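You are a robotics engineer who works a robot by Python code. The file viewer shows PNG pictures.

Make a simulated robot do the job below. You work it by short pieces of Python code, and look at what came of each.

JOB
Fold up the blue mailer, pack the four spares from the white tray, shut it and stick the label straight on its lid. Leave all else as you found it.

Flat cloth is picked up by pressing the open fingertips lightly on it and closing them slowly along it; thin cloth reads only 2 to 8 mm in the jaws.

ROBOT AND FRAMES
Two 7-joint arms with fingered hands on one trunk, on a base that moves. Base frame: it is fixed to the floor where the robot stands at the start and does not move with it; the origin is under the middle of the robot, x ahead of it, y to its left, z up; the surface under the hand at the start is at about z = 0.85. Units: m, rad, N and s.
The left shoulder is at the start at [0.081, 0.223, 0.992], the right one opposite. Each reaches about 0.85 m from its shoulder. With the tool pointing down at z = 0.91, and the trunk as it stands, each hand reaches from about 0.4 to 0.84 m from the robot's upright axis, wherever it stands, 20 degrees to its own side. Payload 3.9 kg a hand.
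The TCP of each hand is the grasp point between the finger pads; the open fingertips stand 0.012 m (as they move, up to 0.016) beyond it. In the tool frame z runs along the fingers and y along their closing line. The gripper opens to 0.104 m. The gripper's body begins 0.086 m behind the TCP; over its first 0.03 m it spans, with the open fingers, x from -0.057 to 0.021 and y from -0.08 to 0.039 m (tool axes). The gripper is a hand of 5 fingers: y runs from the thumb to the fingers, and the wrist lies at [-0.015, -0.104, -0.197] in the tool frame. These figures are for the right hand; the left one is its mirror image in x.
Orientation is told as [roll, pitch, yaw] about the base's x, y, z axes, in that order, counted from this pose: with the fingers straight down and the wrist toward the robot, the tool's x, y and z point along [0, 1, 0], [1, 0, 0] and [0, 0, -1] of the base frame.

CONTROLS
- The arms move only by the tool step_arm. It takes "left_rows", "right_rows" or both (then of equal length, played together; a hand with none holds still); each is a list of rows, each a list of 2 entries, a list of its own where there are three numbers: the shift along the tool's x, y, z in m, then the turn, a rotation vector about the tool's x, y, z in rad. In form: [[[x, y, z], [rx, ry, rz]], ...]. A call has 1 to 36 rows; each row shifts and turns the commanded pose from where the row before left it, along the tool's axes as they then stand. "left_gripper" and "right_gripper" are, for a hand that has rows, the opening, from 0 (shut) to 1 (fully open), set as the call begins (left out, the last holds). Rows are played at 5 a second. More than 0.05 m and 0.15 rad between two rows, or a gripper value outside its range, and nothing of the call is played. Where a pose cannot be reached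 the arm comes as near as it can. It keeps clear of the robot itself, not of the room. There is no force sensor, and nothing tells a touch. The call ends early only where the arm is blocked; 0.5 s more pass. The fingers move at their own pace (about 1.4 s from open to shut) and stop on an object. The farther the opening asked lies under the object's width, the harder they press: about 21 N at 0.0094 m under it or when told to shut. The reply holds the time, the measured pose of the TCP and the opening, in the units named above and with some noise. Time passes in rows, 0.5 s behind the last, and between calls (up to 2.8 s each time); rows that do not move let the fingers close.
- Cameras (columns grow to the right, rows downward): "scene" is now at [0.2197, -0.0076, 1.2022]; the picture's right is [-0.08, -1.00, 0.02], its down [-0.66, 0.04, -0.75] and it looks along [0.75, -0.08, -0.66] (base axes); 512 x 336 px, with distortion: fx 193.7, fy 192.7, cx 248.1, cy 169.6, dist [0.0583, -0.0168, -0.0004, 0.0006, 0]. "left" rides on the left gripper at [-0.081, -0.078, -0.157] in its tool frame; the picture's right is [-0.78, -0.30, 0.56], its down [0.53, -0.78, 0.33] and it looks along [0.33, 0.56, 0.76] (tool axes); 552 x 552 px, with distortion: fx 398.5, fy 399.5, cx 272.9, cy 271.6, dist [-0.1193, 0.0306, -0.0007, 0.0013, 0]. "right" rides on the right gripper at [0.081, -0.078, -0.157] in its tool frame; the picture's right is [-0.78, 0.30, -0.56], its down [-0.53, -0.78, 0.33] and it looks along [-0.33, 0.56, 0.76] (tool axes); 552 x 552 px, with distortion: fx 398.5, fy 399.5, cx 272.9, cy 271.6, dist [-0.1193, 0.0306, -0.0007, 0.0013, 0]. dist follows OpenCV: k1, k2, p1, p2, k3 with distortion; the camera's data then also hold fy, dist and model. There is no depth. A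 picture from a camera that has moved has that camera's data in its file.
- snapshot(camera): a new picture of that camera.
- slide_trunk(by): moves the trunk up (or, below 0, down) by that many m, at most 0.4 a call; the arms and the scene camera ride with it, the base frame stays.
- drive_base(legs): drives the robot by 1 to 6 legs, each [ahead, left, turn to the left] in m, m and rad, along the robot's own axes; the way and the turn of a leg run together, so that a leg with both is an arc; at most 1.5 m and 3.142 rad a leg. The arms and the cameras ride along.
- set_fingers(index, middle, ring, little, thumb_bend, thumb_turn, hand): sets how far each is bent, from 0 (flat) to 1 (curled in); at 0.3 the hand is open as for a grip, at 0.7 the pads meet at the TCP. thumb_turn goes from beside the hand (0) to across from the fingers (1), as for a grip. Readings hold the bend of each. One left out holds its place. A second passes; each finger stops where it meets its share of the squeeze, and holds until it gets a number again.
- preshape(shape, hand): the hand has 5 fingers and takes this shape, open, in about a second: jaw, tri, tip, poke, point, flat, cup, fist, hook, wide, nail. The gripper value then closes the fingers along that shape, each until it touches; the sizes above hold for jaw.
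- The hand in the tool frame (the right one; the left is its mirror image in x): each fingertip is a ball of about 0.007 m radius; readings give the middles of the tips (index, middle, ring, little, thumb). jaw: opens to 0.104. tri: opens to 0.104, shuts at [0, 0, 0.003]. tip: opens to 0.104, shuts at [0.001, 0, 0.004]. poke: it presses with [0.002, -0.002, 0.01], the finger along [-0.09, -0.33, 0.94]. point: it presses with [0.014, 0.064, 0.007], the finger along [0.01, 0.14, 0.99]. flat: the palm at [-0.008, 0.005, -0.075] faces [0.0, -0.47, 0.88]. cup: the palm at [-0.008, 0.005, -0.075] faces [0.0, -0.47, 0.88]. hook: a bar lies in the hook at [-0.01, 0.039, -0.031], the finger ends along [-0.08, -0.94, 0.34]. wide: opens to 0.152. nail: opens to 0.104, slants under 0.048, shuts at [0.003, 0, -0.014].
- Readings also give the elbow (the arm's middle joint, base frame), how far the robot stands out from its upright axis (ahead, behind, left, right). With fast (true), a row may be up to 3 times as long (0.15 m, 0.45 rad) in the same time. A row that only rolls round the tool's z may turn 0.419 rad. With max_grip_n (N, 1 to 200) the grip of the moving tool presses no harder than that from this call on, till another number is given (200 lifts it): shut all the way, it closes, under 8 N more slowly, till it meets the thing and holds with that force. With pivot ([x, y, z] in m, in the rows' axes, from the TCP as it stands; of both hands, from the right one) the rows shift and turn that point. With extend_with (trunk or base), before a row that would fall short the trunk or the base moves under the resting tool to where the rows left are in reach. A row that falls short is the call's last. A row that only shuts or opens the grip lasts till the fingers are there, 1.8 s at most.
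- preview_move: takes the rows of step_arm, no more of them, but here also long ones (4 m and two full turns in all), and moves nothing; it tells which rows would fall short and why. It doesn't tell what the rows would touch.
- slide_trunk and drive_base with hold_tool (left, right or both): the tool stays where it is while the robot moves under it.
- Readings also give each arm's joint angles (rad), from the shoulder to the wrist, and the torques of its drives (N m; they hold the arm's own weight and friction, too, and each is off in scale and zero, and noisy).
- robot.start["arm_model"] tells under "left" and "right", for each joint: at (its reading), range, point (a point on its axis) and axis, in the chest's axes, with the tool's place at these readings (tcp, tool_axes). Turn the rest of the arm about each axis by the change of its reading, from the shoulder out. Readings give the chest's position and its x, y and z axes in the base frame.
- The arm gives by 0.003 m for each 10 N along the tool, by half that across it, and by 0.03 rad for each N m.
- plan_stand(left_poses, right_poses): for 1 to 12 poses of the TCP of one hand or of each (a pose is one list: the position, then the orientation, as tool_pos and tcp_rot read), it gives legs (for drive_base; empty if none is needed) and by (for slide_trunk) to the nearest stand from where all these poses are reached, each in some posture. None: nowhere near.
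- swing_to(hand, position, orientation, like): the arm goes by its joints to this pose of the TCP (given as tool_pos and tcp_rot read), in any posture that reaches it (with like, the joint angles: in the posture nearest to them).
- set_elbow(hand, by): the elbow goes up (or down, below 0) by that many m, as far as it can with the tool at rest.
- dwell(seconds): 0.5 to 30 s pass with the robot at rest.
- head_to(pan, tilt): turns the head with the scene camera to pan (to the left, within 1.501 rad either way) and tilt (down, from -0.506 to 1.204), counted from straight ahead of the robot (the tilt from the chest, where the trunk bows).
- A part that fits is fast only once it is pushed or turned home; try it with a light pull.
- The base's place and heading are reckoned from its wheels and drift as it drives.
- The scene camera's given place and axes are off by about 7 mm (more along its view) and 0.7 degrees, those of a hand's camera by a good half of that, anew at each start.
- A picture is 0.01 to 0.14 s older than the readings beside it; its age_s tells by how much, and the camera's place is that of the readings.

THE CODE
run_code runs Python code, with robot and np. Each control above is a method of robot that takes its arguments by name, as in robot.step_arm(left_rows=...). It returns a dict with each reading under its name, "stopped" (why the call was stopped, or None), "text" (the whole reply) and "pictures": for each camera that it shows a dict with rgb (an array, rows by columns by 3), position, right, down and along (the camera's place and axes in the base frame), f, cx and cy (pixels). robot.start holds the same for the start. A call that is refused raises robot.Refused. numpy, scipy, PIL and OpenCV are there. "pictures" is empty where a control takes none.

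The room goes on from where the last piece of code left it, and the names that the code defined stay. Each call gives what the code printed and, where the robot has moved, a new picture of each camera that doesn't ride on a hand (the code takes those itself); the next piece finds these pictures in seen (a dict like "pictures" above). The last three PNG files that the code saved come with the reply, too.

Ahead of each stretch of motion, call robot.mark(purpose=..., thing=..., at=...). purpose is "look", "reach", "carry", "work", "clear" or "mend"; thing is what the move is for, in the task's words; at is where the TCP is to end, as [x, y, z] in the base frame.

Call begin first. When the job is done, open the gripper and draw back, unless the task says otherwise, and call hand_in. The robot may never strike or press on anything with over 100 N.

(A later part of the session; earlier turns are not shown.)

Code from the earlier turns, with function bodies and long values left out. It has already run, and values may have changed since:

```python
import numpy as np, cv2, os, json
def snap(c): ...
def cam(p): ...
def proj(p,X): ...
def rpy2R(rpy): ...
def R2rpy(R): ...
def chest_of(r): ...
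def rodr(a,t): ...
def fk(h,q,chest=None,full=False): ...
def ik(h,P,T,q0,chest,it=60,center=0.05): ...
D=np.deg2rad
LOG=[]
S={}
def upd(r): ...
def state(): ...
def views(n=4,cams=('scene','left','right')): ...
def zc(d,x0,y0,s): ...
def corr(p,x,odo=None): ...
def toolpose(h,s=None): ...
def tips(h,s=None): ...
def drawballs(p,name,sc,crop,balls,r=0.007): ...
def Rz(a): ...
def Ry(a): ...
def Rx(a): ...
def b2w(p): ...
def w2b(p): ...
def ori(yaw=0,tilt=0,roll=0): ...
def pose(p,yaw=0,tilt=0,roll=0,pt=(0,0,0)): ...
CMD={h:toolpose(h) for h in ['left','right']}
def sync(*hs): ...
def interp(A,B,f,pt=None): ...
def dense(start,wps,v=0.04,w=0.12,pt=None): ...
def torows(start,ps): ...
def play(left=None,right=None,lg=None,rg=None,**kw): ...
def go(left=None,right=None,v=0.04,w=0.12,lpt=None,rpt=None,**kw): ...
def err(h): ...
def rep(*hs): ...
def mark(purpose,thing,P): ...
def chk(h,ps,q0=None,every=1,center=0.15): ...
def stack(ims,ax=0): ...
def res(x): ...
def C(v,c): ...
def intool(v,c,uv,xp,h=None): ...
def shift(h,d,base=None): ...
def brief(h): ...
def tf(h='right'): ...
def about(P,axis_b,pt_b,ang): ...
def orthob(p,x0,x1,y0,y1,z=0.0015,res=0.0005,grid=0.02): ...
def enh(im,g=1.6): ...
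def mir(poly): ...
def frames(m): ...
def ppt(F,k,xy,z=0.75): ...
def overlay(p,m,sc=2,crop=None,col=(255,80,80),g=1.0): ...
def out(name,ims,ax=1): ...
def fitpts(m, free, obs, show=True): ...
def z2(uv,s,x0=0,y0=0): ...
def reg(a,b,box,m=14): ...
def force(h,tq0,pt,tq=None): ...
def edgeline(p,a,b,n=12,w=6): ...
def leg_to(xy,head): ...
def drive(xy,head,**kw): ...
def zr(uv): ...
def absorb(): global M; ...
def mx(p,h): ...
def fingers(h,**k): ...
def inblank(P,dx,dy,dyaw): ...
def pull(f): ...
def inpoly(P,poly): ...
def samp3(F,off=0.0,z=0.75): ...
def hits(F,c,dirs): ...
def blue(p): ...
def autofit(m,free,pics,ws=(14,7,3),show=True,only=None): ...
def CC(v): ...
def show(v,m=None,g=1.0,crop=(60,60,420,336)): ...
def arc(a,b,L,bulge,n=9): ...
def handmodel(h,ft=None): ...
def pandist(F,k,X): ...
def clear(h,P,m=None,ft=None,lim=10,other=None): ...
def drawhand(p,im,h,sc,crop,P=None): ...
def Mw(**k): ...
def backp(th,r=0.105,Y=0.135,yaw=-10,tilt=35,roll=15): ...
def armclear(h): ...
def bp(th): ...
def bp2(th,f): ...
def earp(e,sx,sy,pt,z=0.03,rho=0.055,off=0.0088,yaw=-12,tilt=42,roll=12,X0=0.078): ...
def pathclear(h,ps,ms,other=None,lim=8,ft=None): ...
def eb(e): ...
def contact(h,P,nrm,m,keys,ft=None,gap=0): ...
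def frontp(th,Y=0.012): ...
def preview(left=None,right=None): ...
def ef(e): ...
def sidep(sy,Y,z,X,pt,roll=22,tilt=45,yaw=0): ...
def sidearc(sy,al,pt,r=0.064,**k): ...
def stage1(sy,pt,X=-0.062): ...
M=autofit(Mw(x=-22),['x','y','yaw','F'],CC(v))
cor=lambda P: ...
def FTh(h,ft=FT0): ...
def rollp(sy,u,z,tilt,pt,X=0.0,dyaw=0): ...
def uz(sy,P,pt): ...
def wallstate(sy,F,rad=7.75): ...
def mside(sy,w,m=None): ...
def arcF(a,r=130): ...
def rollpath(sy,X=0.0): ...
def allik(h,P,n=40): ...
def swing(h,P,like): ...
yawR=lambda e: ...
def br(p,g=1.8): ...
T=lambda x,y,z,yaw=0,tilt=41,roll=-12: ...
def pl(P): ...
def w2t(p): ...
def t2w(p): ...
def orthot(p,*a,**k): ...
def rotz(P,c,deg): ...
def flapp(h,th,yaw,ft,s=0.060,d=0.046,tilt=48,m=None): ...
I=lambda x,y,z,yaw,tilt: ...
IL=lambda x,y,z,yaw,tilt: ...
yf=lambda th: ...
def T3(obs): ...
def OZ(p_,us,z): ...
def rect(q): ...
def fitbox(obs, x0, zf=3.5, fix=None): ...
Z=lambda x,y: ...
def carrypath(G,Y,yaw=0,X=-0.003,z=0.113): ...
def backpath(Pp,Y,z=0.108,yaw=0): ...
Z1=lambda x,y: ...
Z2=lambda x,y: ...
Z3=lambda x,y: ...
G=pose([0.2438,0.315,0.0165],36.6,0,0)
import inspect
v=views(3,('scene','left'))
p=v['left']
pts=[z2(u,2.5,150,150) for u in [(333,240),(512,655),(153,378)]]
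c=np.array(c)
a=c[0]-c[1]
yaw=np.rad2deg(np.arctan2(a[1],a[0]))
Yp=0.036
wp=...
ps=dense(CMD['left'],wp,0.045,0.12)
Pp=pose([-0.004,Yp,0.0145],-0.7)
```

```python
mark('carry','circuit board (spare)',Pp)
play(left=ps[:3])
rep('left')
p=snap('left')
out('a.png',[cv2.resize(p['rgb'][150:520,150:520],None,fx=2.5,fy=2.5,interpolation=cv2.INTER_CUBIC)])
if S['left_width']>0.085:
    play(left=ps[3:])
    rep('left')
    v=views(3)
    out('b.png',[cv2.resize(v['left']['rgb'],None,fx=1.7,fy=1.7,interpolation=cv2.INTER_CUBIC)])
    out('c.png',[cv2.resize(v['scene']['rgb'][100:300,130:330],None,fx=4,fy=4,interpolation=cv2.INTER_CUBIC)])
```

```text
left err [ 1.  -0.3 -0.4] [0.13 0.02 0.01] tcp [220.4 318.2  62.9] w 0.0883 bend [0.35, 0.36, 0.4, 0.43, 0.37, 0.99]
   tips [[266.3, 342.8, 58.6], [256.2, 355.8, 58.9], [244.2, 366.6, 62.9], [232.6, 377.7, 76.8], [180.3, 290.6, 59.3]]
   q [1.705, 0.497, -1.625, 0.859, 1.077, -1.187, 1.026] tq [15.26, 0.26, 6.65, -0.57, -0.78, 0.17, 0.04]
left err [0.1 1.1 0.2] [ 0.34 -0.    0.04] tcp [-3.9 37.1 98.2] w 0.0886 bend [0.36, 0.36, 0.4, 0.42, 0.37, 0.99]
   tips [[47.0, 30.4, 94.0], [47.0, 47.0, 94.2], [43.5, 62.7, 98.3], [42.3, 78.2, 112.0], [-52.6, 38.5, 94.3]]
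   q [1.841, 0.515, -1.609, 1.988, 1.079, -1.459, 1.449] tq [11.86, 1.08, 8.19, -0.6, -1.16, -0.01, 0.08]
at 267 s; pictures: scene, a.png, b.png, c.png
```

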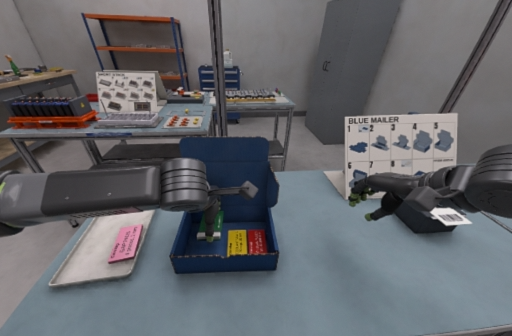

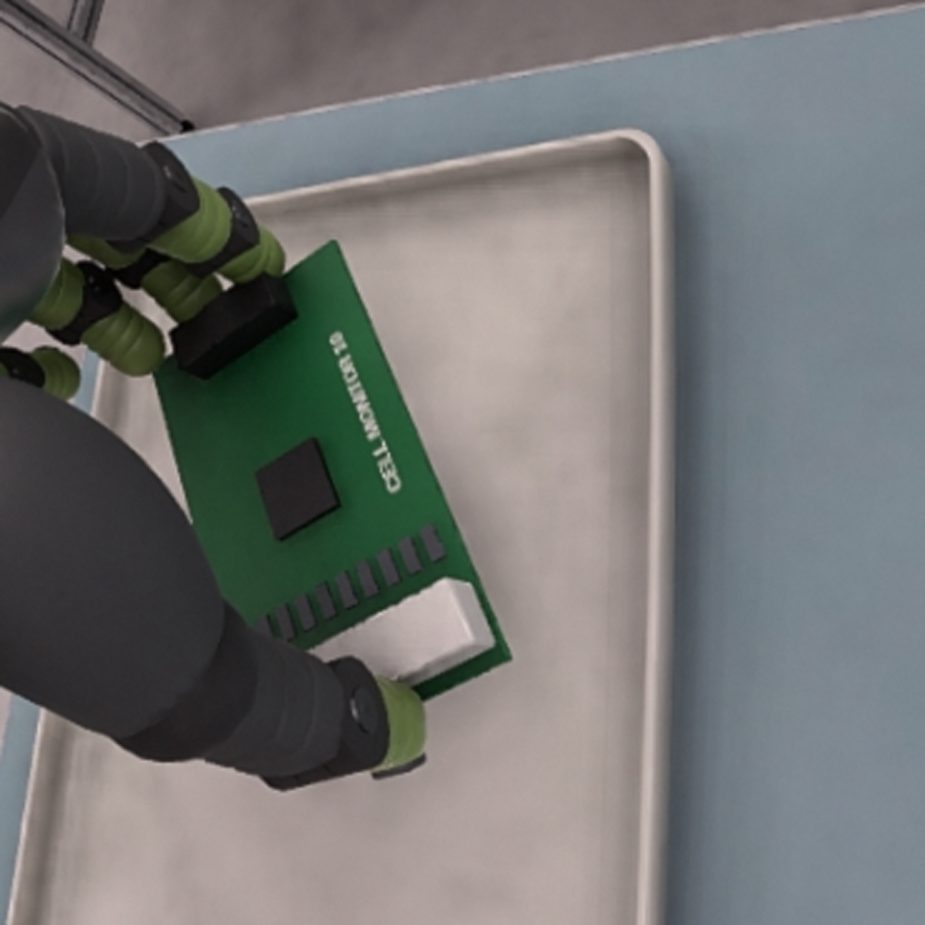

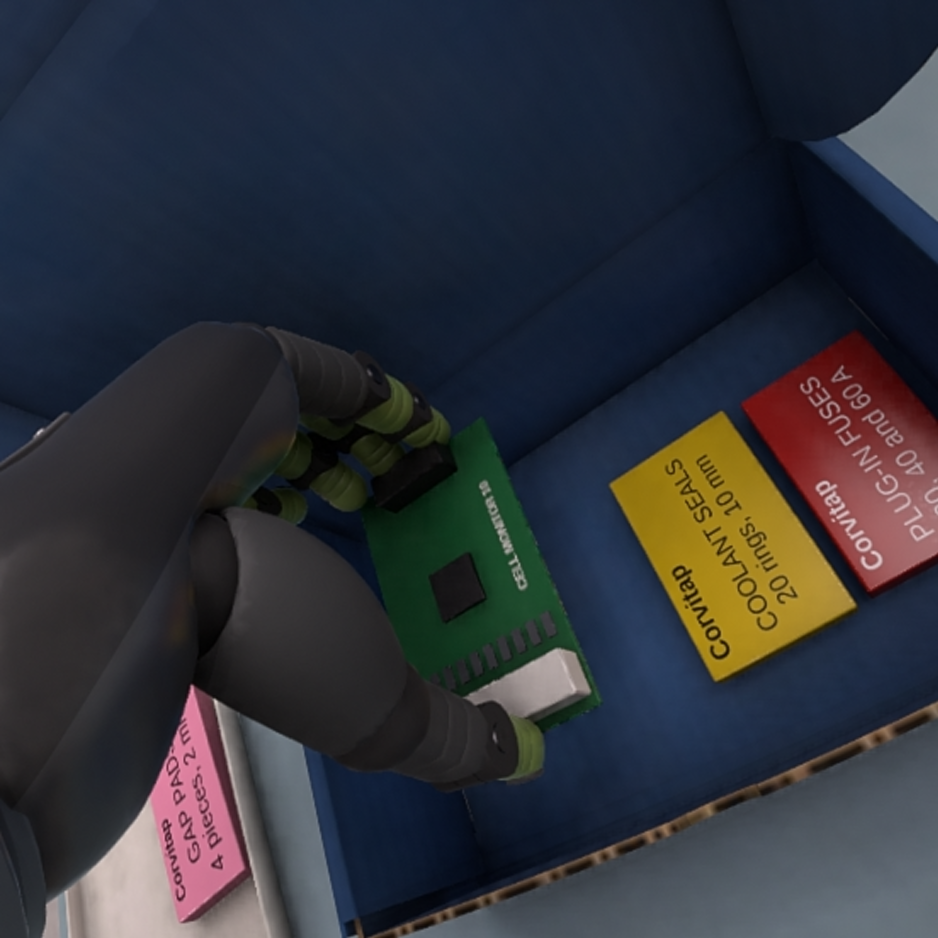

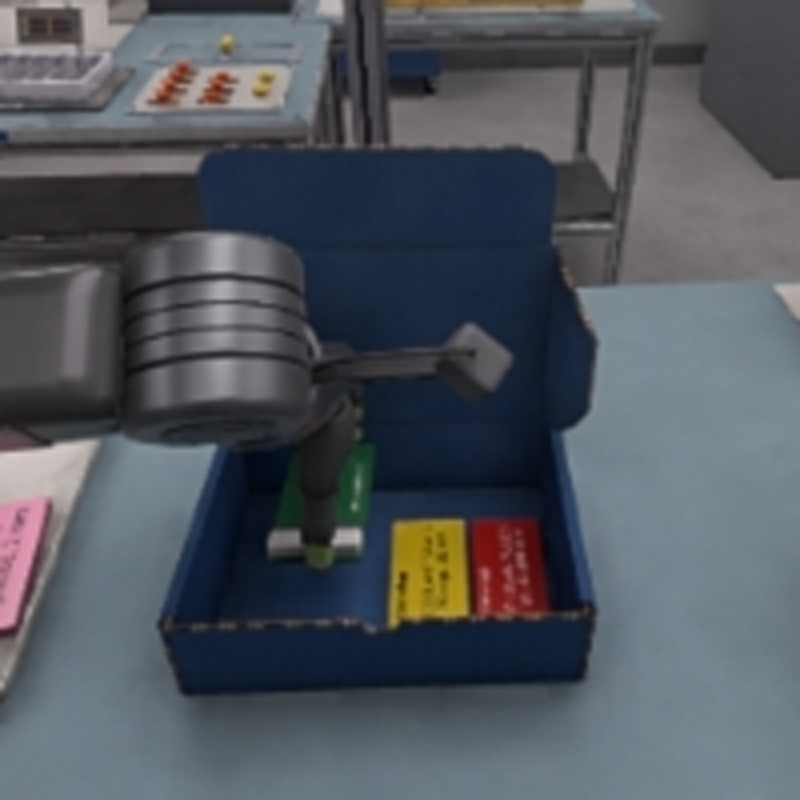

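```python
Pp=pose([-0.004,0.043,0.0148],-0.7)
w=[pose([-0.004,0.042,0.06],-0.7),pose([-0.004,0.043,0.025],-0.7),(*Pp,0.006)]
ps=dense(CMD['left'],w,0.025)
print(pathclear('left',ps,M,lim=22))
mark('carry','circuit board (spare)',Pp)
play(left=ps)
rep('left')
p=snap('left')
mark('clear','circuit board (spare)',shift('left',[0,0,0.08],Pp))
play(left=[Pp,Pp],lg=0.96)
rep('left')
v=views(3,('scene','left'))
out('a.png',[cv2.resize(q['rgb'][150:552,100:552],None,fx=1.7,fy=1.7,interpolation=cv2.INTER_CUBIC) for q in (p,v['left'])])
```

```text
{'thumbtip:base': (2, 5), 'middletip:base': (3, 5), 'indextip:base': (3, 5), 'thumbtip:table': (3, 5), 'middletip:table': (5, 5), 'indextip:table': (5, 5), 'ringtip:base': (7, 5), 'ringtip:table': (9, 5), 'thumb:base': (12, 5), 'thumb:table': (13, 5), 'index:base': (14, 5), 'middle:base': (14, 5), 'index:table': (15, 5), 'middle:table': (16, 5), 'thumb:F': (17, 4), 'ring:base': (18, 5), 'thumbtip:F': (19, 4), 'ring:table': (19, 5), 'middle:lid': (21, 0), 'little:sL': (21, 4), 'little:iL': (21, 4), 'littletip:base': (21, 5), 'index:lid': (22, 0)}
left err [0.9 0.4 0. ] [ 0.23 -0.12  0.04] tcp [-3.1 43.4 14.8] w 0.0886 bend [0.36, 0.36, 0.4, 0.42, 0.37, 0.98]
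   tips [[47.8, 36.5, 10.9], [47.9, 53.2, 10.8], [44.3, 68.9, 14.9], [43.1, 84.5, 28.7], [-51.6, 44.1, 11.6]]
   q [1.686, 0.529, -1.717, 1.995, 0.867, -1.368, 1.522] tq [11.55, 0.62, 8.34, 0.72, -0.96, 0.01, 0.21]
left err [1.  0.5 0.3] [ 0.23 -0.12  0.04] tcp [-3.  43.5 15.1] w 0.0966 bend [0.33, 0.32, 0.32, 0.33, 0.32, 1.0]
   tips [[54.0, 37.2, 12.0], [54.2, 55.4, 11.6], [53.9, 69.7, 14.8], [51.6, 86.3, 32.8], [-59.7, 44.1, 12.5]]
   q [1.686, 0.529, -1.717, 1.997, 0.867, -1.368, 1.52] tq [11.77, 0.75, 8.38, 0.34, -0.99, -0.02, 0.09]
at 269 s; pictures: scene, a.png
```

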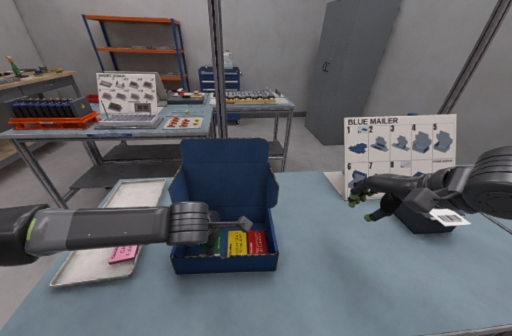

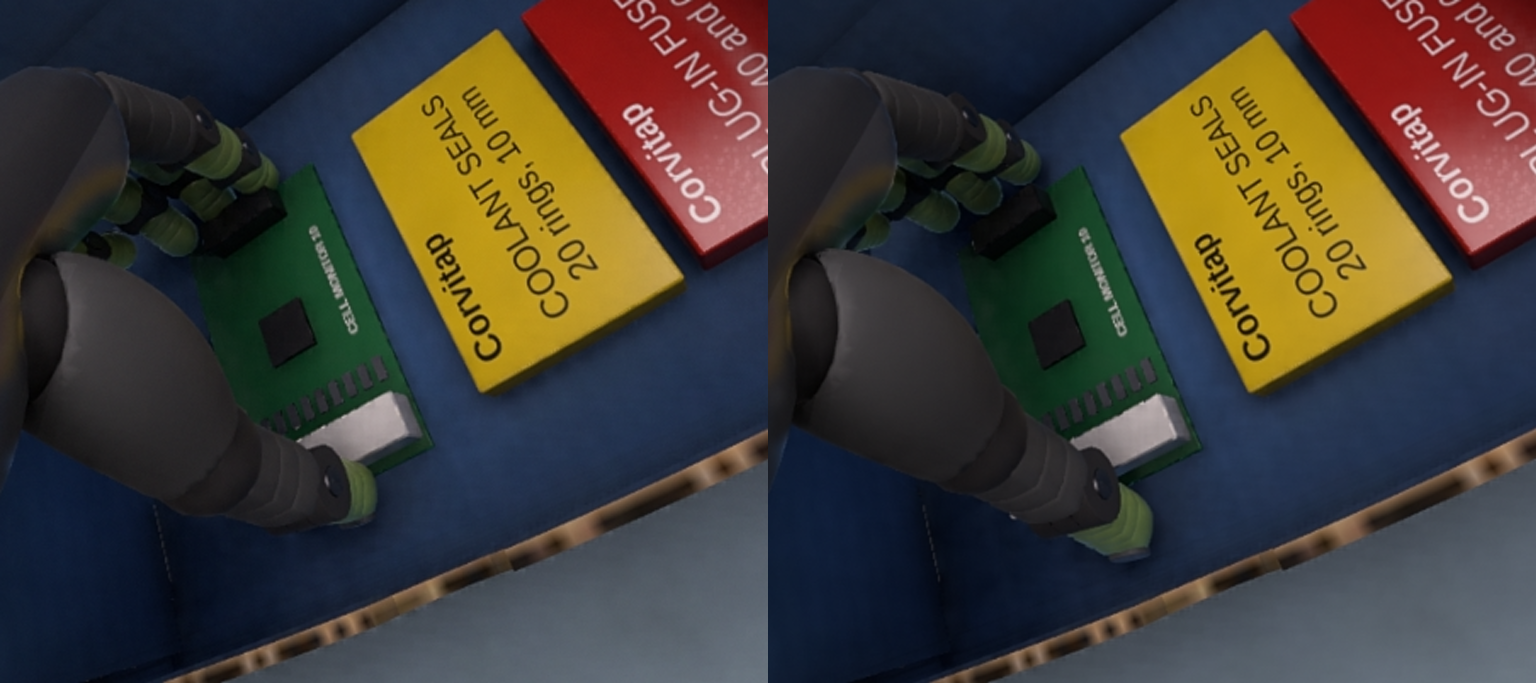

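```python
pc=np.array([0.0128,0.2802]); py=11.4
u=np.array([np.cos(D(py)),np.sin(D(py))]) if callable(D) else np.array([np.cos(py*D),np.sin(py*D)]); l=np.array([-u[1],u[0]])
g=pc-0.005*l
H=pose([g[0],g[1],0.05],py)
wp=[(*shift('left',[0,0,0.02],Pp),0.02),pose([-0.004,0.043,0.06],0),pose([-0.008,0.043,0.095],0),pose([-0.035,0.046,0.108]),pose([-0.072,0.07,0.108]),pose([-0.075,0.18,0.108]),pose([-0.045,0.265,0.098],6),pose([-0.005,0.275,0.07],10),H]
ps=dense(CMD['left'],wp,0.045)
print(len(ps),pathclear('left',ps,M,lim=22))
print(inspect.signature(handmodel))
mark('reach','pink gap pads (spare)',H)
play(left=ps)
r=upd(robot.preshape(shape='wide',hand='left'))
rep('left'); print(S['left_fingertips'])
v=views(3)
out('a.png',[cv2.resize(v['left']['rgb'],None,fx=1.7,fy=1.7,interpolation=cv2.INTER_CUBIC)])
out('c.png',[cv2.resize(v['scene']['rgb'][100:300,40:330],None,fx=4,fy=4,interpolation=cv2.INTER_CUBIC)])
```

```text
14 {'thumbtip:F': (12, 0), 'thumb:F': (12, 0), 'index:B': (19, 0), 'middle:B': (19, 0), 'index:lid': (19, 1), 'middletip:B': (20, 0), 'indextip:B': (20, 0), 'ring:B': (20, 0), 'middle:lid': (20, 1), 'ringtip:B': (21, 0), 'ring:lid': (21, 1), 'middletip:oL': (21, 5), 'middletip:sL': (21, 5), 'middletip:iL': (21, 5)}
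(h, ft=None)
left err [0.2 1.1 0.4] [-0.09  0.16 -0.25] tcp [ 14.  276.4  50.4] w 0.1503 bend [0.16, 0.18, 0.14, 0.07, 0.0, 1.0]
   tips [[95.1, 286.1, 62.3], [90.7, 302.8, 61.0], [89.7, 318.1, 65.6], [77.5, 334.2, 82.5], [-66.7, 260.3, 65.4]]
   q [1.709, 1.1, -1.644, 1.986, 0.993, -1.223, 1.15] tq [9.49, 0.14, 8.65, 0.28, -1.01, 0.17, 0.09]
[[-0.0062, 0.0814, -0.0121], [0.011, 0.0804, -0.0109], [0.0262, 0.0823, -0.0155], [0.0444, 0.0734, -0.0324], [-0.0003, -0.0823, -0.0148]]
at 274 s; pictures: scene, a.png, c.png
```

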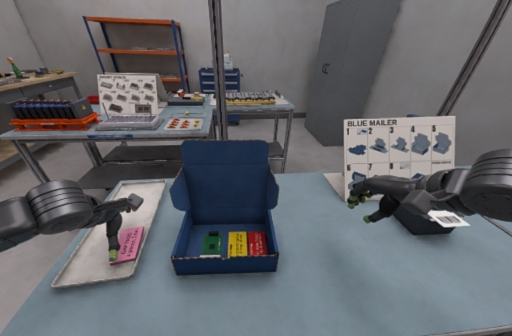

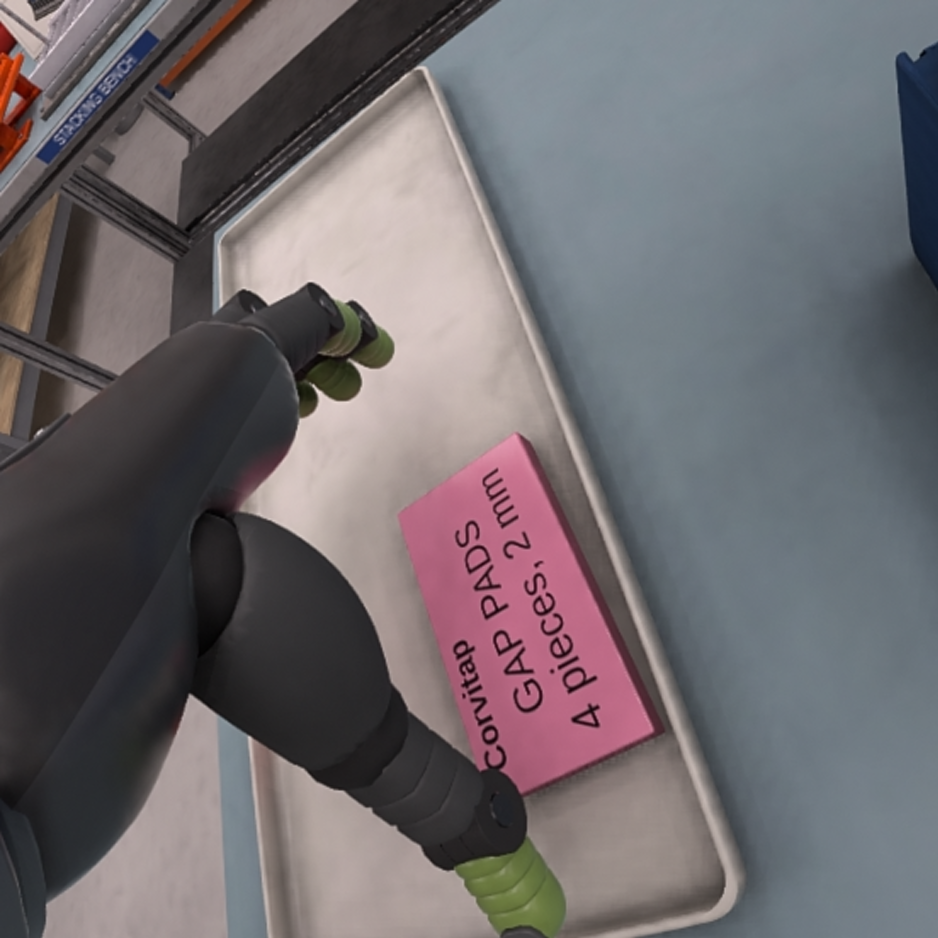

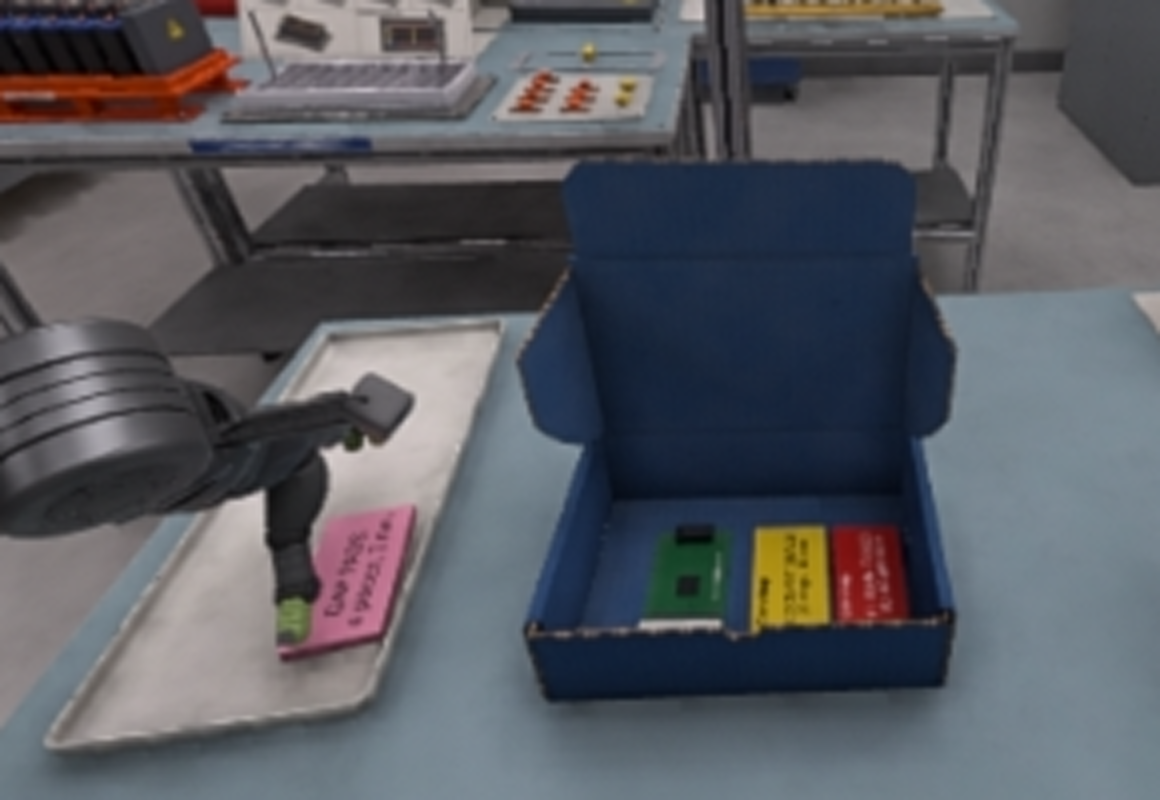

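```python
p=v['left']
c=np.array(OZ(p,[z2(u_,1.7,0,0) for u_ in [(517,432),(399,513),(658,731)]],0.0135)); print(c,(c[1]+c[2])/2,np.linalg.norm(c[0]-c[1]),np.linalg.norm(c[0]-c[2]),np.rad2deg(np.arctan2(*(c[0]-c[2])[::-1])))
H2=pose([g[0],g[1],0.026],py)
mark('reach','pink gap pads (spare)',pose([g[0],g[1],0.012],py))
play(left=dense(CMD['left'],[H2],0.012),lg=0.80)
rep('left'); print(S['left_fingertips'])
v=views(3,('left',))
out('a.png',[cv2.resize(v['left']['rgb'],None,fx=1.7,fy=1.7,interpolation=cv2.INTER_CUBIC)])
```

```text
[[ 79.  269.3]
 [ 67.7 326.1]
 [-30.6 245.5]] [ 18.55 285.8 ] 57.9131245919265 112.15435791800512 12.251750973473188
left err [-0.5  1.2  1.5] [-0.11  0.27 -0.25] tcp [ 13.2 276.5  27.5] w 0.1291 bend [0.25, 0.25, 0.24, 0.21, 0.0, 1.0]
   tips [[81.6, 283.6, 29.1], [78.6, 301.5, 28.6], [75.9, 316.5, 31.5], [68.9, 331.0, 52.4], [-59.4, 262.5, 33.5]]
   q [1.656, 1.094, -1.66, 1.981, 0.937, -1.187, 1.18] tq [9.46, 0.71, 8.95, 0.68, -0.9, 0.17, 0.08]
[[-0.0063, 0.0684, -0.0019], [0.0119, 0.069, -0.0015], [0.0271, 0.0692, -0.0044], [0.0427, 0.065, -0.0253], [0.0003, -0.074, -0.0056]]
at 275 s; pictures: scene, a.png
```

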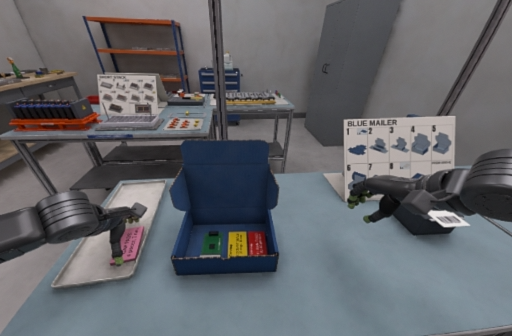

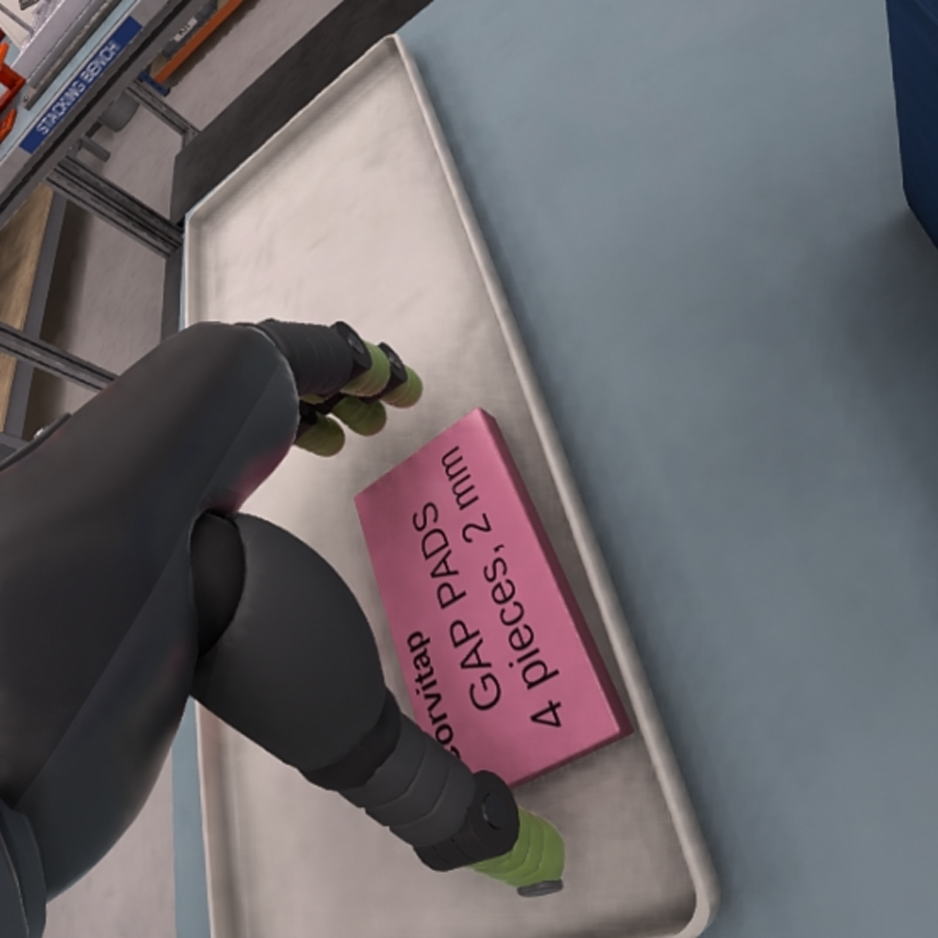

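```python
v0=LOG[-2]; v1=LOG[-1]
A=[z2(u_,1.7,0,0) for u_ in [(517,432),(399,513),(658,731)]]
B=[z2(u_,1.7,0,0) for u_ in [(479,407),(355,497),(627,735)]]
for vv,U in ((v0,A),(v1,B)):
  for z in (0.0135,0.016):
    c=np.array(OZ(C(vv,'left'),U,z)); print(z,c.tolist(),(c[1]+c[2])/2,np.linalg.norm(c[0]-c[1]),np.linalg.norm(c[0]-c[2]),np.rad2deg(np.arctan2(*(c[0]-c[2])[::-1])))
for a,b in zip(A,B): print(T3([(C(v0,'left'),a),(C(v1,'left'),b)]))
print(np.round(np.array(proj(C(v1,'left'),tips('left')))*1.7))
```

```text
0.0135 [[73.7, 263.7], [62.7, 319.6], [-34.3, 241.0]] [ 14.2 280.3] 56.972010671908045 110.35982058702342 11.869940919862962
0.016 [[72.1, 262.6], [61.2, 317.8], [-34.4, 240.2]] [ 13.4 279. ] 56.265886645462174 108.8301888264465 11.877812215231849
0.0135 [[73.7, 262.8], [62.3, 318.8], [-35.1, 239.5]] [ 13.6  279.15] 57.14857828502823 111.26693129587066 12.087564084831818
0.016 [[71.9, 261.6], [60.7, 316.7], [-35.2, 238.6]] [ 12.75 277.65] 56.22677298227239 109.54181849869028 12.120329024854563
(array([ 77.2, 265.7,   8.3]), [0.0004, 0.0004])
(array([ 66.5, 324.3,   7. ]), [0.0001, 0.0001])
(array([-32.3, 251.7, -19.8]), [0.0004, 0.0004])
[[398. 394.]
 [359. 423.]
 [322. 444.]
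 [247. 458.]
 [526. 864.]]
at 275 s; pictures: none, as the robot has not moved
```

```python
g=np.array([0.0135,0.2795])-0.005*l+0.001*u
G=pose([g[0],g[1],0.0138],12,0.8)
play(left=dense(CMD['left'],[G],0.007)+[G],lg=0.77)
rep('left'); print(S['left_fingertips'])
v=views(2,('left',))
out('a.png',[cv2.resize(v['left']['rgb'][150:552,100:500],None,fx=2.2,fy=2.2,interpolation=cv2.INTER_CUBIC)])
```

```text
left err [ 1.1 -0.1  1. ] [-0.24  0.01 -0.23] tcp [ 16.6 274.7  14.8] w 0.1143 bend [0.27, 0.27, 0.26, 0.23, 0.13, 0.97]
   tips [[81.4, 282.2, 15.4], [77.8, 298.4, 16.3], [75.7, 314.4, 18.6], [69.5, 329.7, 38.7], [-48.2, 261.1, 16.3]]
   q [1.625, 1.091, -1.667, 1.983, 0.883, -1.166, 1.218] tq [9.14, 0.27, 8.91, -0.06, -0.92, 0.19, 0.15]
[[-0.0059, 0.065, 0.0003], [0.0107, 0.0648, -0.0007], [0.0268, 0.066, -0.003], [0.043, 0.0633, -0.0233], [-0.0001, -0.0662, -0.0024]]
at 276 s; pictures: scene, a.png
```

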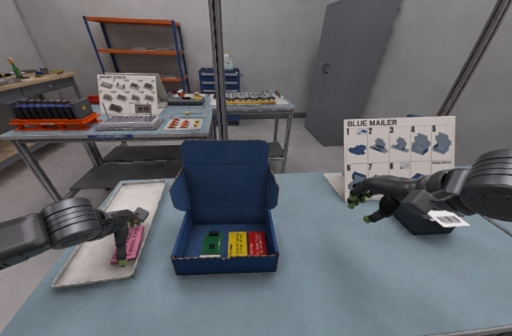

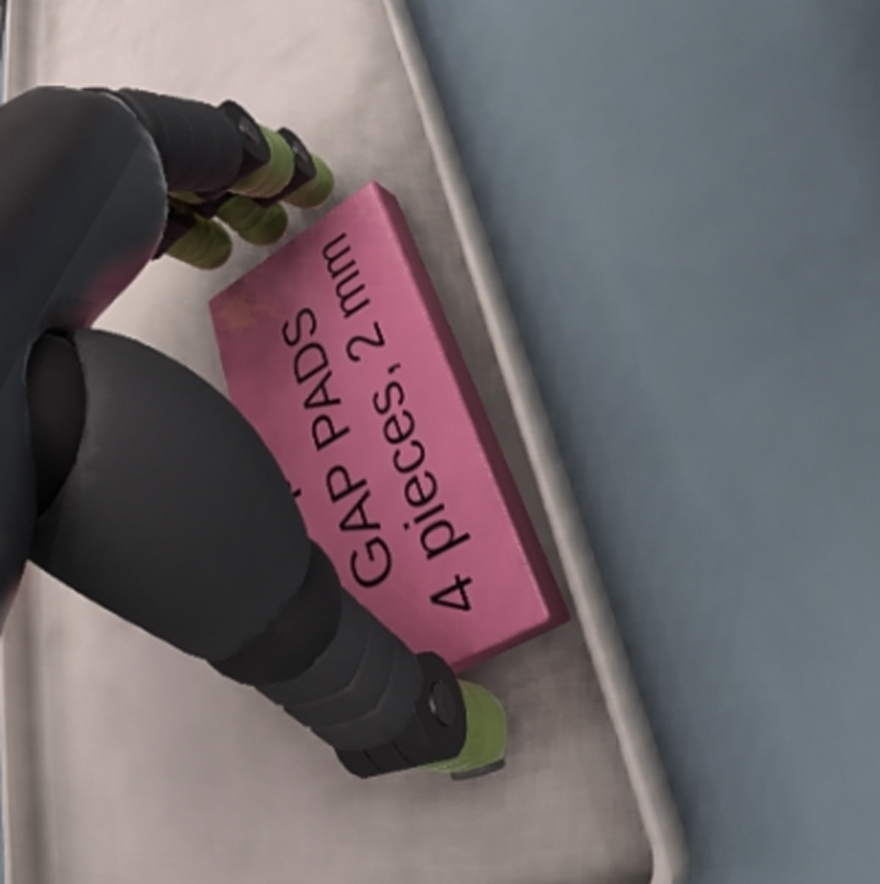

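```python
G=pose([g[0]-0.001,g[1],0.0102],12,0.8)
play(left=[G,G])
rep('left')
play(left=[G,G],lg=0.655)
rep('left'); print(S['left_fingertips'])
v=views(2,('left',))
out('a.png',[cv2.resize(v['left']['rgb'][150:552,100:500],None,fx=2.2,fy=2.2,interpolation=cv2.INTER_CUBIC)])
ftw=np.array(S['left_fingertips']); fto=ftw.copy(); fto[:4,1]+=0.005; fto[4,1]-=0.005
for yw in (-45,-55,-65,-75,-85,-90):
  for X,Y in ((-0.005,-0.03),(-0.015,-0.02)):
    P=pose([X,Y,0.022],yw)
    print(yw,X,Y,{k:d for k,d in clear('left',P,M,ft=fto,lim=16,other=CMD['right']).items() if 'base' not in k and 'table' not in k})
```

```text
left err [1.8 0.3 1.2] [-0.24  0.01 -0.23] tcp [ 16.3 275.1  11.4] w 0.1165 bend [0.27, 0.27, 0.26, 0.23, 0.12, 0.97]
   tips [[80.9, 282.8, 12.9], [77.5, 298.8, 12.9], [75.4, 314.8, 15.2], [69.2, 330.1, 35.3], [-48.5, 261.5, 12.9]]
   q [1.618, 1.093, -1.669, 1.988, 0.874, -1.162, 1.225] tq [8.82, 1.34, 8.56, 0.56, -1.01, 0.25, 0.06]
left err [-0.1  0.4  2.9] [-0.24  0.01 -0.34] tcp [ 14.4 275.2  13.1] w 0.1005 bend [0.29, 0.29, 0.29, 0.33, 0.34, 0.97]
   tips [[75.6, 280.8, 11.3], [71.5, 298.9, 11.5], [68.9, 313.7, 13.6], [59.2, 327.8, 31.3], [-44.6, 263.5, 11.6]]
   q [1.62, 1.093, -1.667, 1.988, 0.876, -1.162, 1.223] tq [8.16, 0.65, 7.06, 0.39, -0.47, 0.01, -0.01]
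[[-0.0069, 0.061, 0.0026], [0.0117, 0.0607, 0.0023], [0.0267, 0.0612, 0.0002], [0.0424, 0.0547, -0.0177], [0.0005, -0.0602, 0.0007]]
-45 -0.005 -0.03 {'littletip:B': 6, 'little:B': 8, 'ringtip:B': 11, 'ring:B': 14, 'little:lid': 16, 'other camera-camera': 225}
-45 -0.015 -0.02 {'thumbtip:F': 12, 'thumb:F': 13, 'littletip:B': 16, 'other camera-camera': 232}
-55 -0.005 -0.03 {'littletip:B': 9, 'little:B': 11, 'other index-indextip': 233}
-55 -0.015 -0.02 {'other index-indextip': 241}
-65 -0.005 -0.03 {'littletip:B': 14, 'little:B': 15, 'other index-indextip': 229}
-65 -0.015 -0.02 {'other index-indextip': 238}
-75 -0.005 -0.03 {'wrist:dL': 9, 'indextip:iR': 15, 'other index-indextip': 228}
-75 -0.015 -0.02 {'wrist:dL': 6, 'other index-indextip': 237}
-85 -0.005 -0.03 {'wrist:dL': 1, 'wrist:lid': 13, 'wrist:tuck': 13, 'indextip:iR': 14, 'indextip:eFR': 16, 'other middle-indextip': 227}
-85 -0.015 -0.02 {'wrist:dL': -3, 'other middle-indextip': 236}
-90 -0.005 -0.03 {'wrist:dL': -2, 'wrist:lid': 4, 'wrist:tuck': 4, 'ringtip:iR': 14, 'indextip:iR': 14, 'middletip:iR': 15, 'indextip:eFR': 16, 'other middle-indextip': 226}
-90 -0.015 -0.02 {'wrist:dL': -6, 'wrist:lid': 14, 'wrist:tuck': 14, 'other middle-indextip': 234}
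at 278 s; pictures: scene, a.png
```

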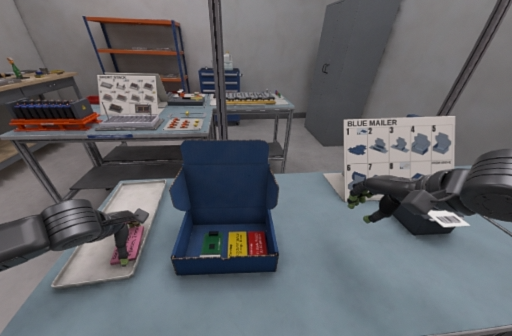

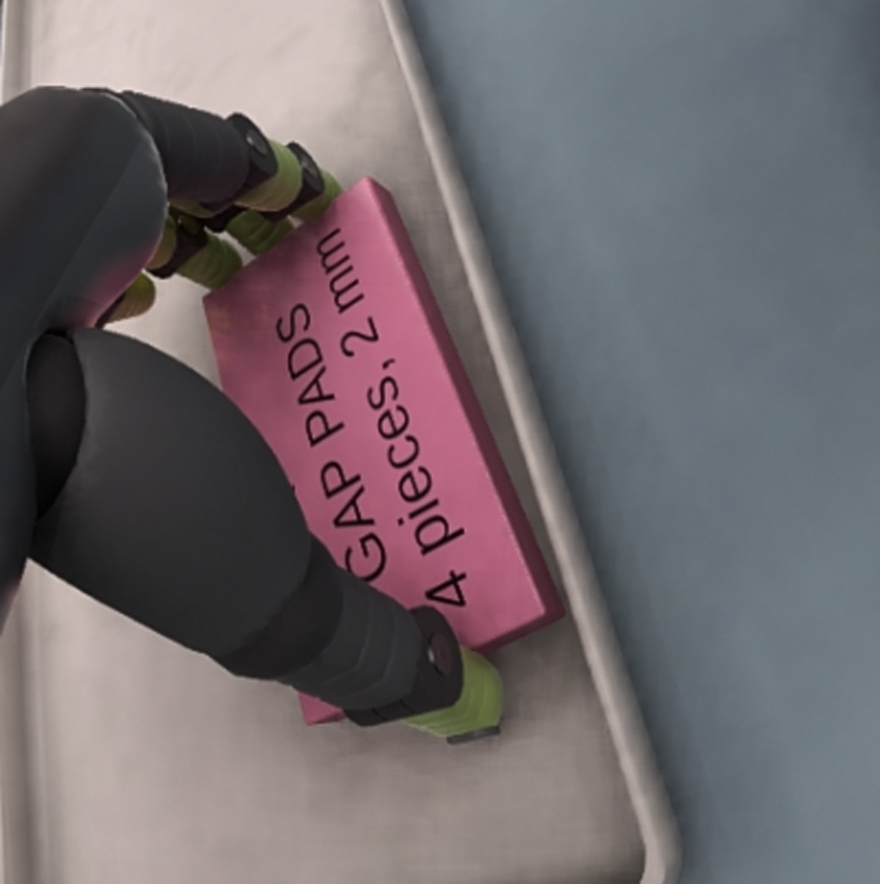

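```python
Pp=pose([-0.012,-0.030,0.0242],-68,0.8)
wp=[(*shift('left',[0,0.001,0.014],G),0.008),(*shift('left',[-0.005,0.002,0.045],G),0.03),pose([-0.045,0.262,0.105],2,0.8),pose([-0.082,0.17,0.113],-18,0.8),pose([-0.078,0.06,0.113],-42,0.8),pose([-0.045,-0.012,0.11],-60,0.8),pose([-0.014,-0.03,0.095],-68,0.8)]
ps=dense(CMD['left'],wp,0.045,0.13)
print(len(ps),pathclear('left',ps,M,lim=22,other=CMD['right']))
q=chk('left',ps,every=3)
pd=dense(wp[-1],[Pp],0.02); print(pathclear('left',pd,M,lim=22,ft=fto)); chk('left',pd,q,every=9)
print([(j['range']) for j in robot.start['arm_model']['left']['joints']] if 'joints' in robot.start['arm_model']['left'] else robot.start['arm_model']['left'].keys())
```

```text
18 {'thumbtip:table': (8, 0), 'indextip:table': (9, 0), 'middletip:table': (10, 0), 'ringtip:table': (12, 0), 'thumb:table': (18, 0), 'index:table': (20, 0), 'middle:table': (21, 0), 'little:dL': (21, 10), 'other': (207, 17, 'other index-indextip')}
0 [ 1.52  1.09 -1.54  1.98  0.87 -1.21  1.18] e 0.0000 m 0.53 elbow [-0.31  0.48  0.23] wrist [-0.09  0.27  0.21]
3 [ 1.49  1.1  -1.37  2.01  0.93 -1.32  1.11] e 0.0000 m 0.51 elbow [-0.31  0.48  0.23] wrist [-0.1   0.27  0.25]
6 [ 1.58  1.2  -1.3   2.24  1.14 -1.33  0.94] e 0.0000 m 0.27 elbow [-0.34  0.49  0.25] wrist [-0.16  0.26  0.3 ]
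9 [ 1.63  1.04 -1.32  2.3   1.22 -1.28  0.83] e 0.0000 m 0.21 elbow [-0.3   0.47  0.25] wrist [-0.17  0.2   0.31]
12 [ 1.64  0.82 -1.35  2.2   1.29 -1.2   0.64] e 0.0000 m 0.31 elbow [-0.24  0.43  0.25] wrist [-0.15  0.14  0.31]
15 [ 1.6   0.58 -1.33  1.92  1.43 -1.14  0.26] e 0.0000 m 0.59 elbow [-0.19  0.37  0.24] wrist [-0.09  0.09  0.31]
17 [ 1.54  0.48 -1.3   1.73  1.5  -1.14 -0.01] e 0.0000 m 0.78 elbow [-0.17  0.34  0.22] wrist [-0.04  0.08  0.29]
{'thumbtip:base': (13, 3), 'middletip:base': (15, 3), 'indextip:base': (15, 3), 'thumbtip:table': (15, 3), 'indextip:sR': (17, 0), 'indextip:iR': (17, 0), 'ringtip:base': (17, 3), 'middletip:table': (17, 3), 'indextip:table': (17, 3), 'index:iR': (19, 1), 'ringtip:table': (19, 3), 'index:sR': (20, 1), 'indextip:eBR': (20, 1), 'wrist:dL': (20, 3), 'indextip:eFR': (21, 3), 'index:eBR': (22, 2)}
0 [ 1.5   0.48 -1.3   1.73  1.47 -1.12 -0.02] e 0.0000 m 0.78 elbow [-0.17  0.34  0.21] wrist [-0.04  0.08  0.27]
3 [ 1.37  0.48 -1.3   1.72  1.36 -1.08 -0.06] e 0.0000 m 0.79 elbow [-0.18  0.34  0.18] wrist [-0.04  0.08  0.22]
dict_keys(['at', 'range', 'point', 'axis', 'slides', 'tcp', 'tool_axes'])
at 278 s; pictures: none, as the robot has not moved
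```

```python
mark('carry','pink gap pads (spare)',Pp)
play(left=ps[:3])
rep('left')
p=snap('left')
out('a.png',[cv2.resize(p['rgb'][150:552,100:500],None,fx=2,fy=2,interpolation=cv2.INTER_CUBIC)])
ft=np.array(S['left_fingertips']); print(ft[1,1]-ft[4,1])
if ft[1,1]-ft[4,1]>0.1185:
    play(left=ps[3:])
    rep('left')
    v=views(3)
    out('b.png',[cv2.resize(v['left']['rgb'],None,fx=1.7,fy=1.7,interpolation=cv2.INTER_CUBIC)])
    out('c.png',[cv2.resize(v['scene']['rgb'][100:300,130:330],None,fx=4,fy=4,interpolation=cv2.INTER_CUBIC)])
```

```text
left err [0.1 0.1 1.7] [-0.18  0.02 -0.28] tcp [ 12.  276.4  41.4] w 0.1048 bend [0.29, 0.3, 0.3, 0.34, 0.33, 0.97]
   tips [[70.7, 282.2, 39.7], [68.6, 299.1, 39.0], [65.2, 314.2, 41.7], [56.0, 328.8, 58.2], [-47.7, 265.2, 39.2]]
   q [1.716, 1.108, -1.677, 2.007, 0.955, -1.203, 1.192] tq [9.95, -0.58, 9.42, -0.56, -0.91, 0.14, 0.03]
0.1207
left err [ 1.5 -0.7  0.1] [ 0.2  -0.04 -0.03] tcp [-12.5 -30.7  95.1] w 0.1045 bend [0.29, 0.29, 0.3, 0.35, 0.33, 0.97]
   tips [[4.0, -88.1, 93.7], [19.9, -82.2, 92.7], [34.2, -76.2, 95.4], [46.7, -63.0, 113.1], [-35.2, 25.2, 93.5]]
   q [1.705, 0.506, -1.511, 1.738, 1.614, -0.984, -0.002] tq [12.26, 1.09, 9.58, -0.38, -0.12, 0.69, 0.06]
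at 283 s; pictures: scene, a.png, b.png, c.png
```

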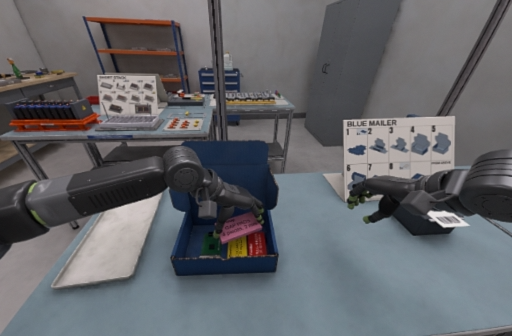

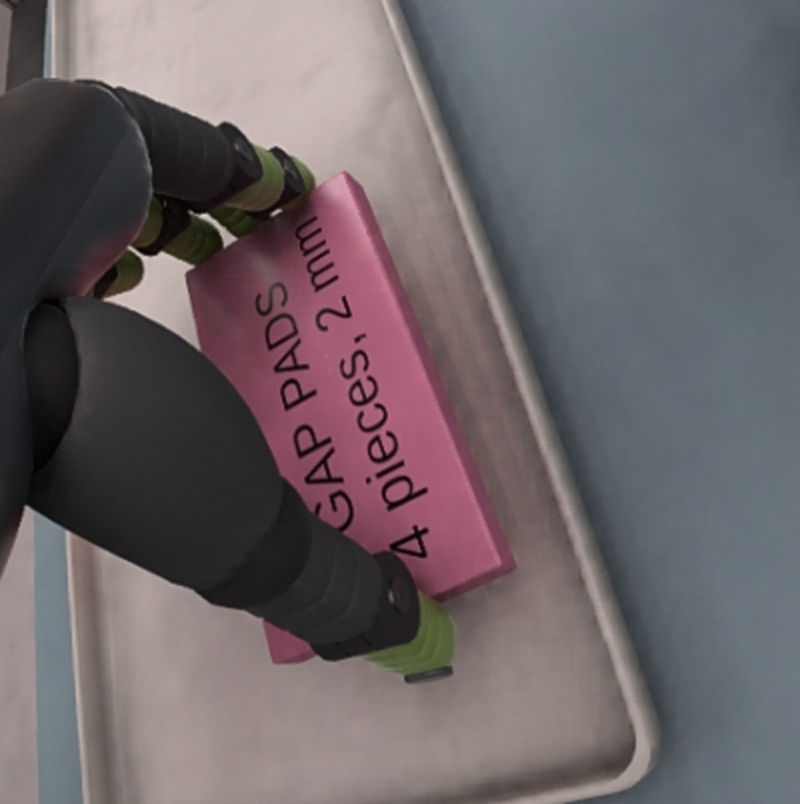

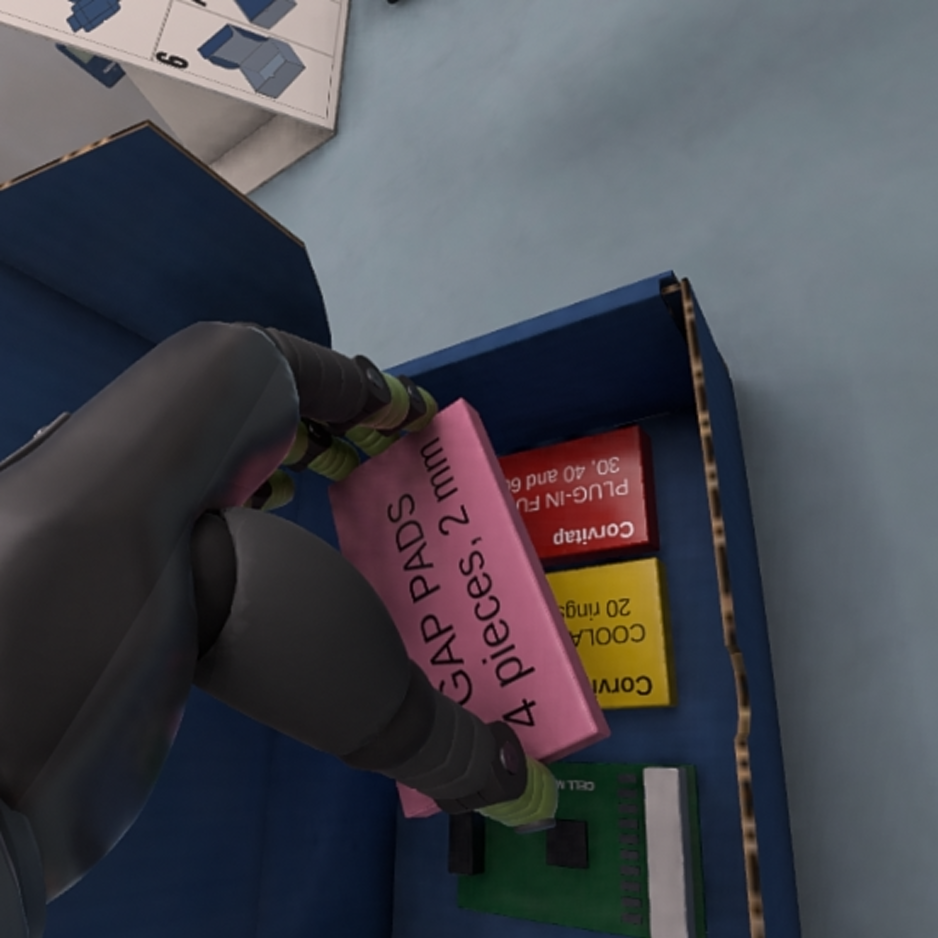

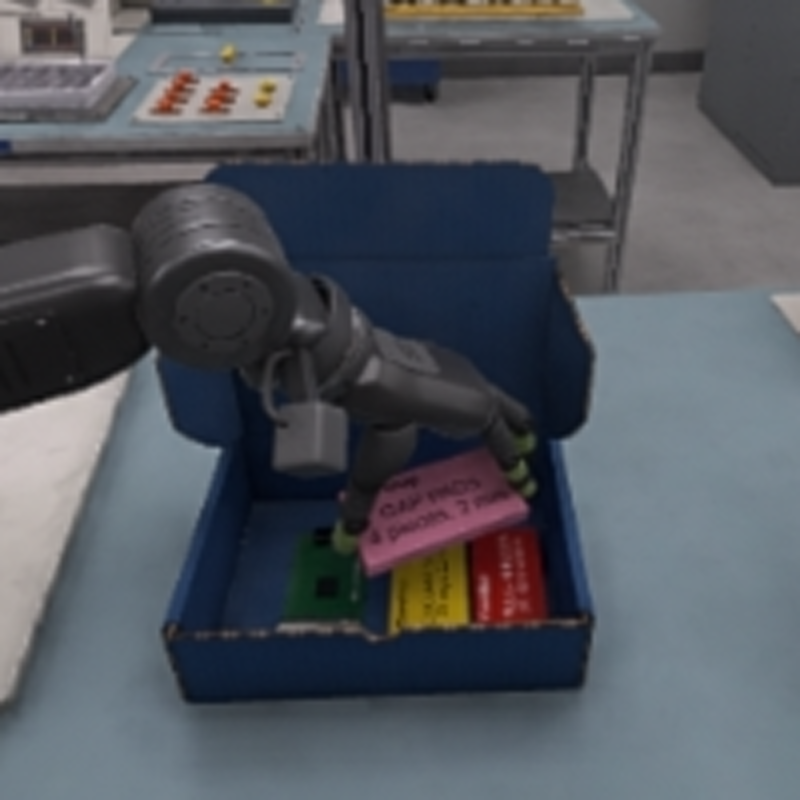

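```python
Pp=pose([-0.013,-0.029,0.0250],-68,0.8)
w=[pose([-0.013,-0.029,0.036],-68,0.8),(*Pp,0.006)]
mark('carry','pink gap pads (spare)',Pp)
play(left=dense(CMD['left'],w,0.022))
rep('left')
p=snap('left')
mark('clear','pink gap pads (spare)',shift('left',[0,0,0.08],Pp))
play(left=[Pp,Pp],lg=0.775)
rep('left')
v=views(3,('scene','left'))
out('a.png',[cv2.resize(q['rgb'][150:552,100:552],None,fx=1.7,fy=1.7,interpolation=cv2.INTER_CUBIC) for q in (p,v['left'])])
```

```text
left err [ 2.  -0.9  3.8] [-0.15 -0.25  0.02] tcp [-11.  -29.9  28.8] w 0.1047 bend [0.29, 0.29, 0.3, 0.35, 0.33, 0.97]
   tips [[5.6, -87.3, 27.9], [21.4, -81.4, 26.8], [35.7, -75.4, 29.6], [48.2, -62.0, 47.2], [-34.1, 26.6, 26.6]]
   q [1.616, 0.511, -1.587, 1.744, 1.511, -0.871, -0.002] tq [10.33, 0.38, 7.52, 0.54, -0.14, 0.25, 0.11]
left err [ 0.9 -1.3  1. ] [0.31 0.   0.14] tcp [-12.1 -30.3  26. ] w 0.1183 bend [0.27, 0.27, 0.25, 0.22, 0.09, 0.97]
   tips [[6.7, -93.9, 28.9], [23.4, -87.4, 26.3], [38.5, -82.3, 30.4], [51.7, -72.7, 49.8], [-37.0, 31.0, 27.9]]
   q [1.614, 0.51, -1.59, 1.744, 1.51, -0.876, 0.002] tq [12.45, -0.03, 9.22, 0.56, 0.0, 0.58, 0.11]
at 286 s; pictures: scene, a.png
```

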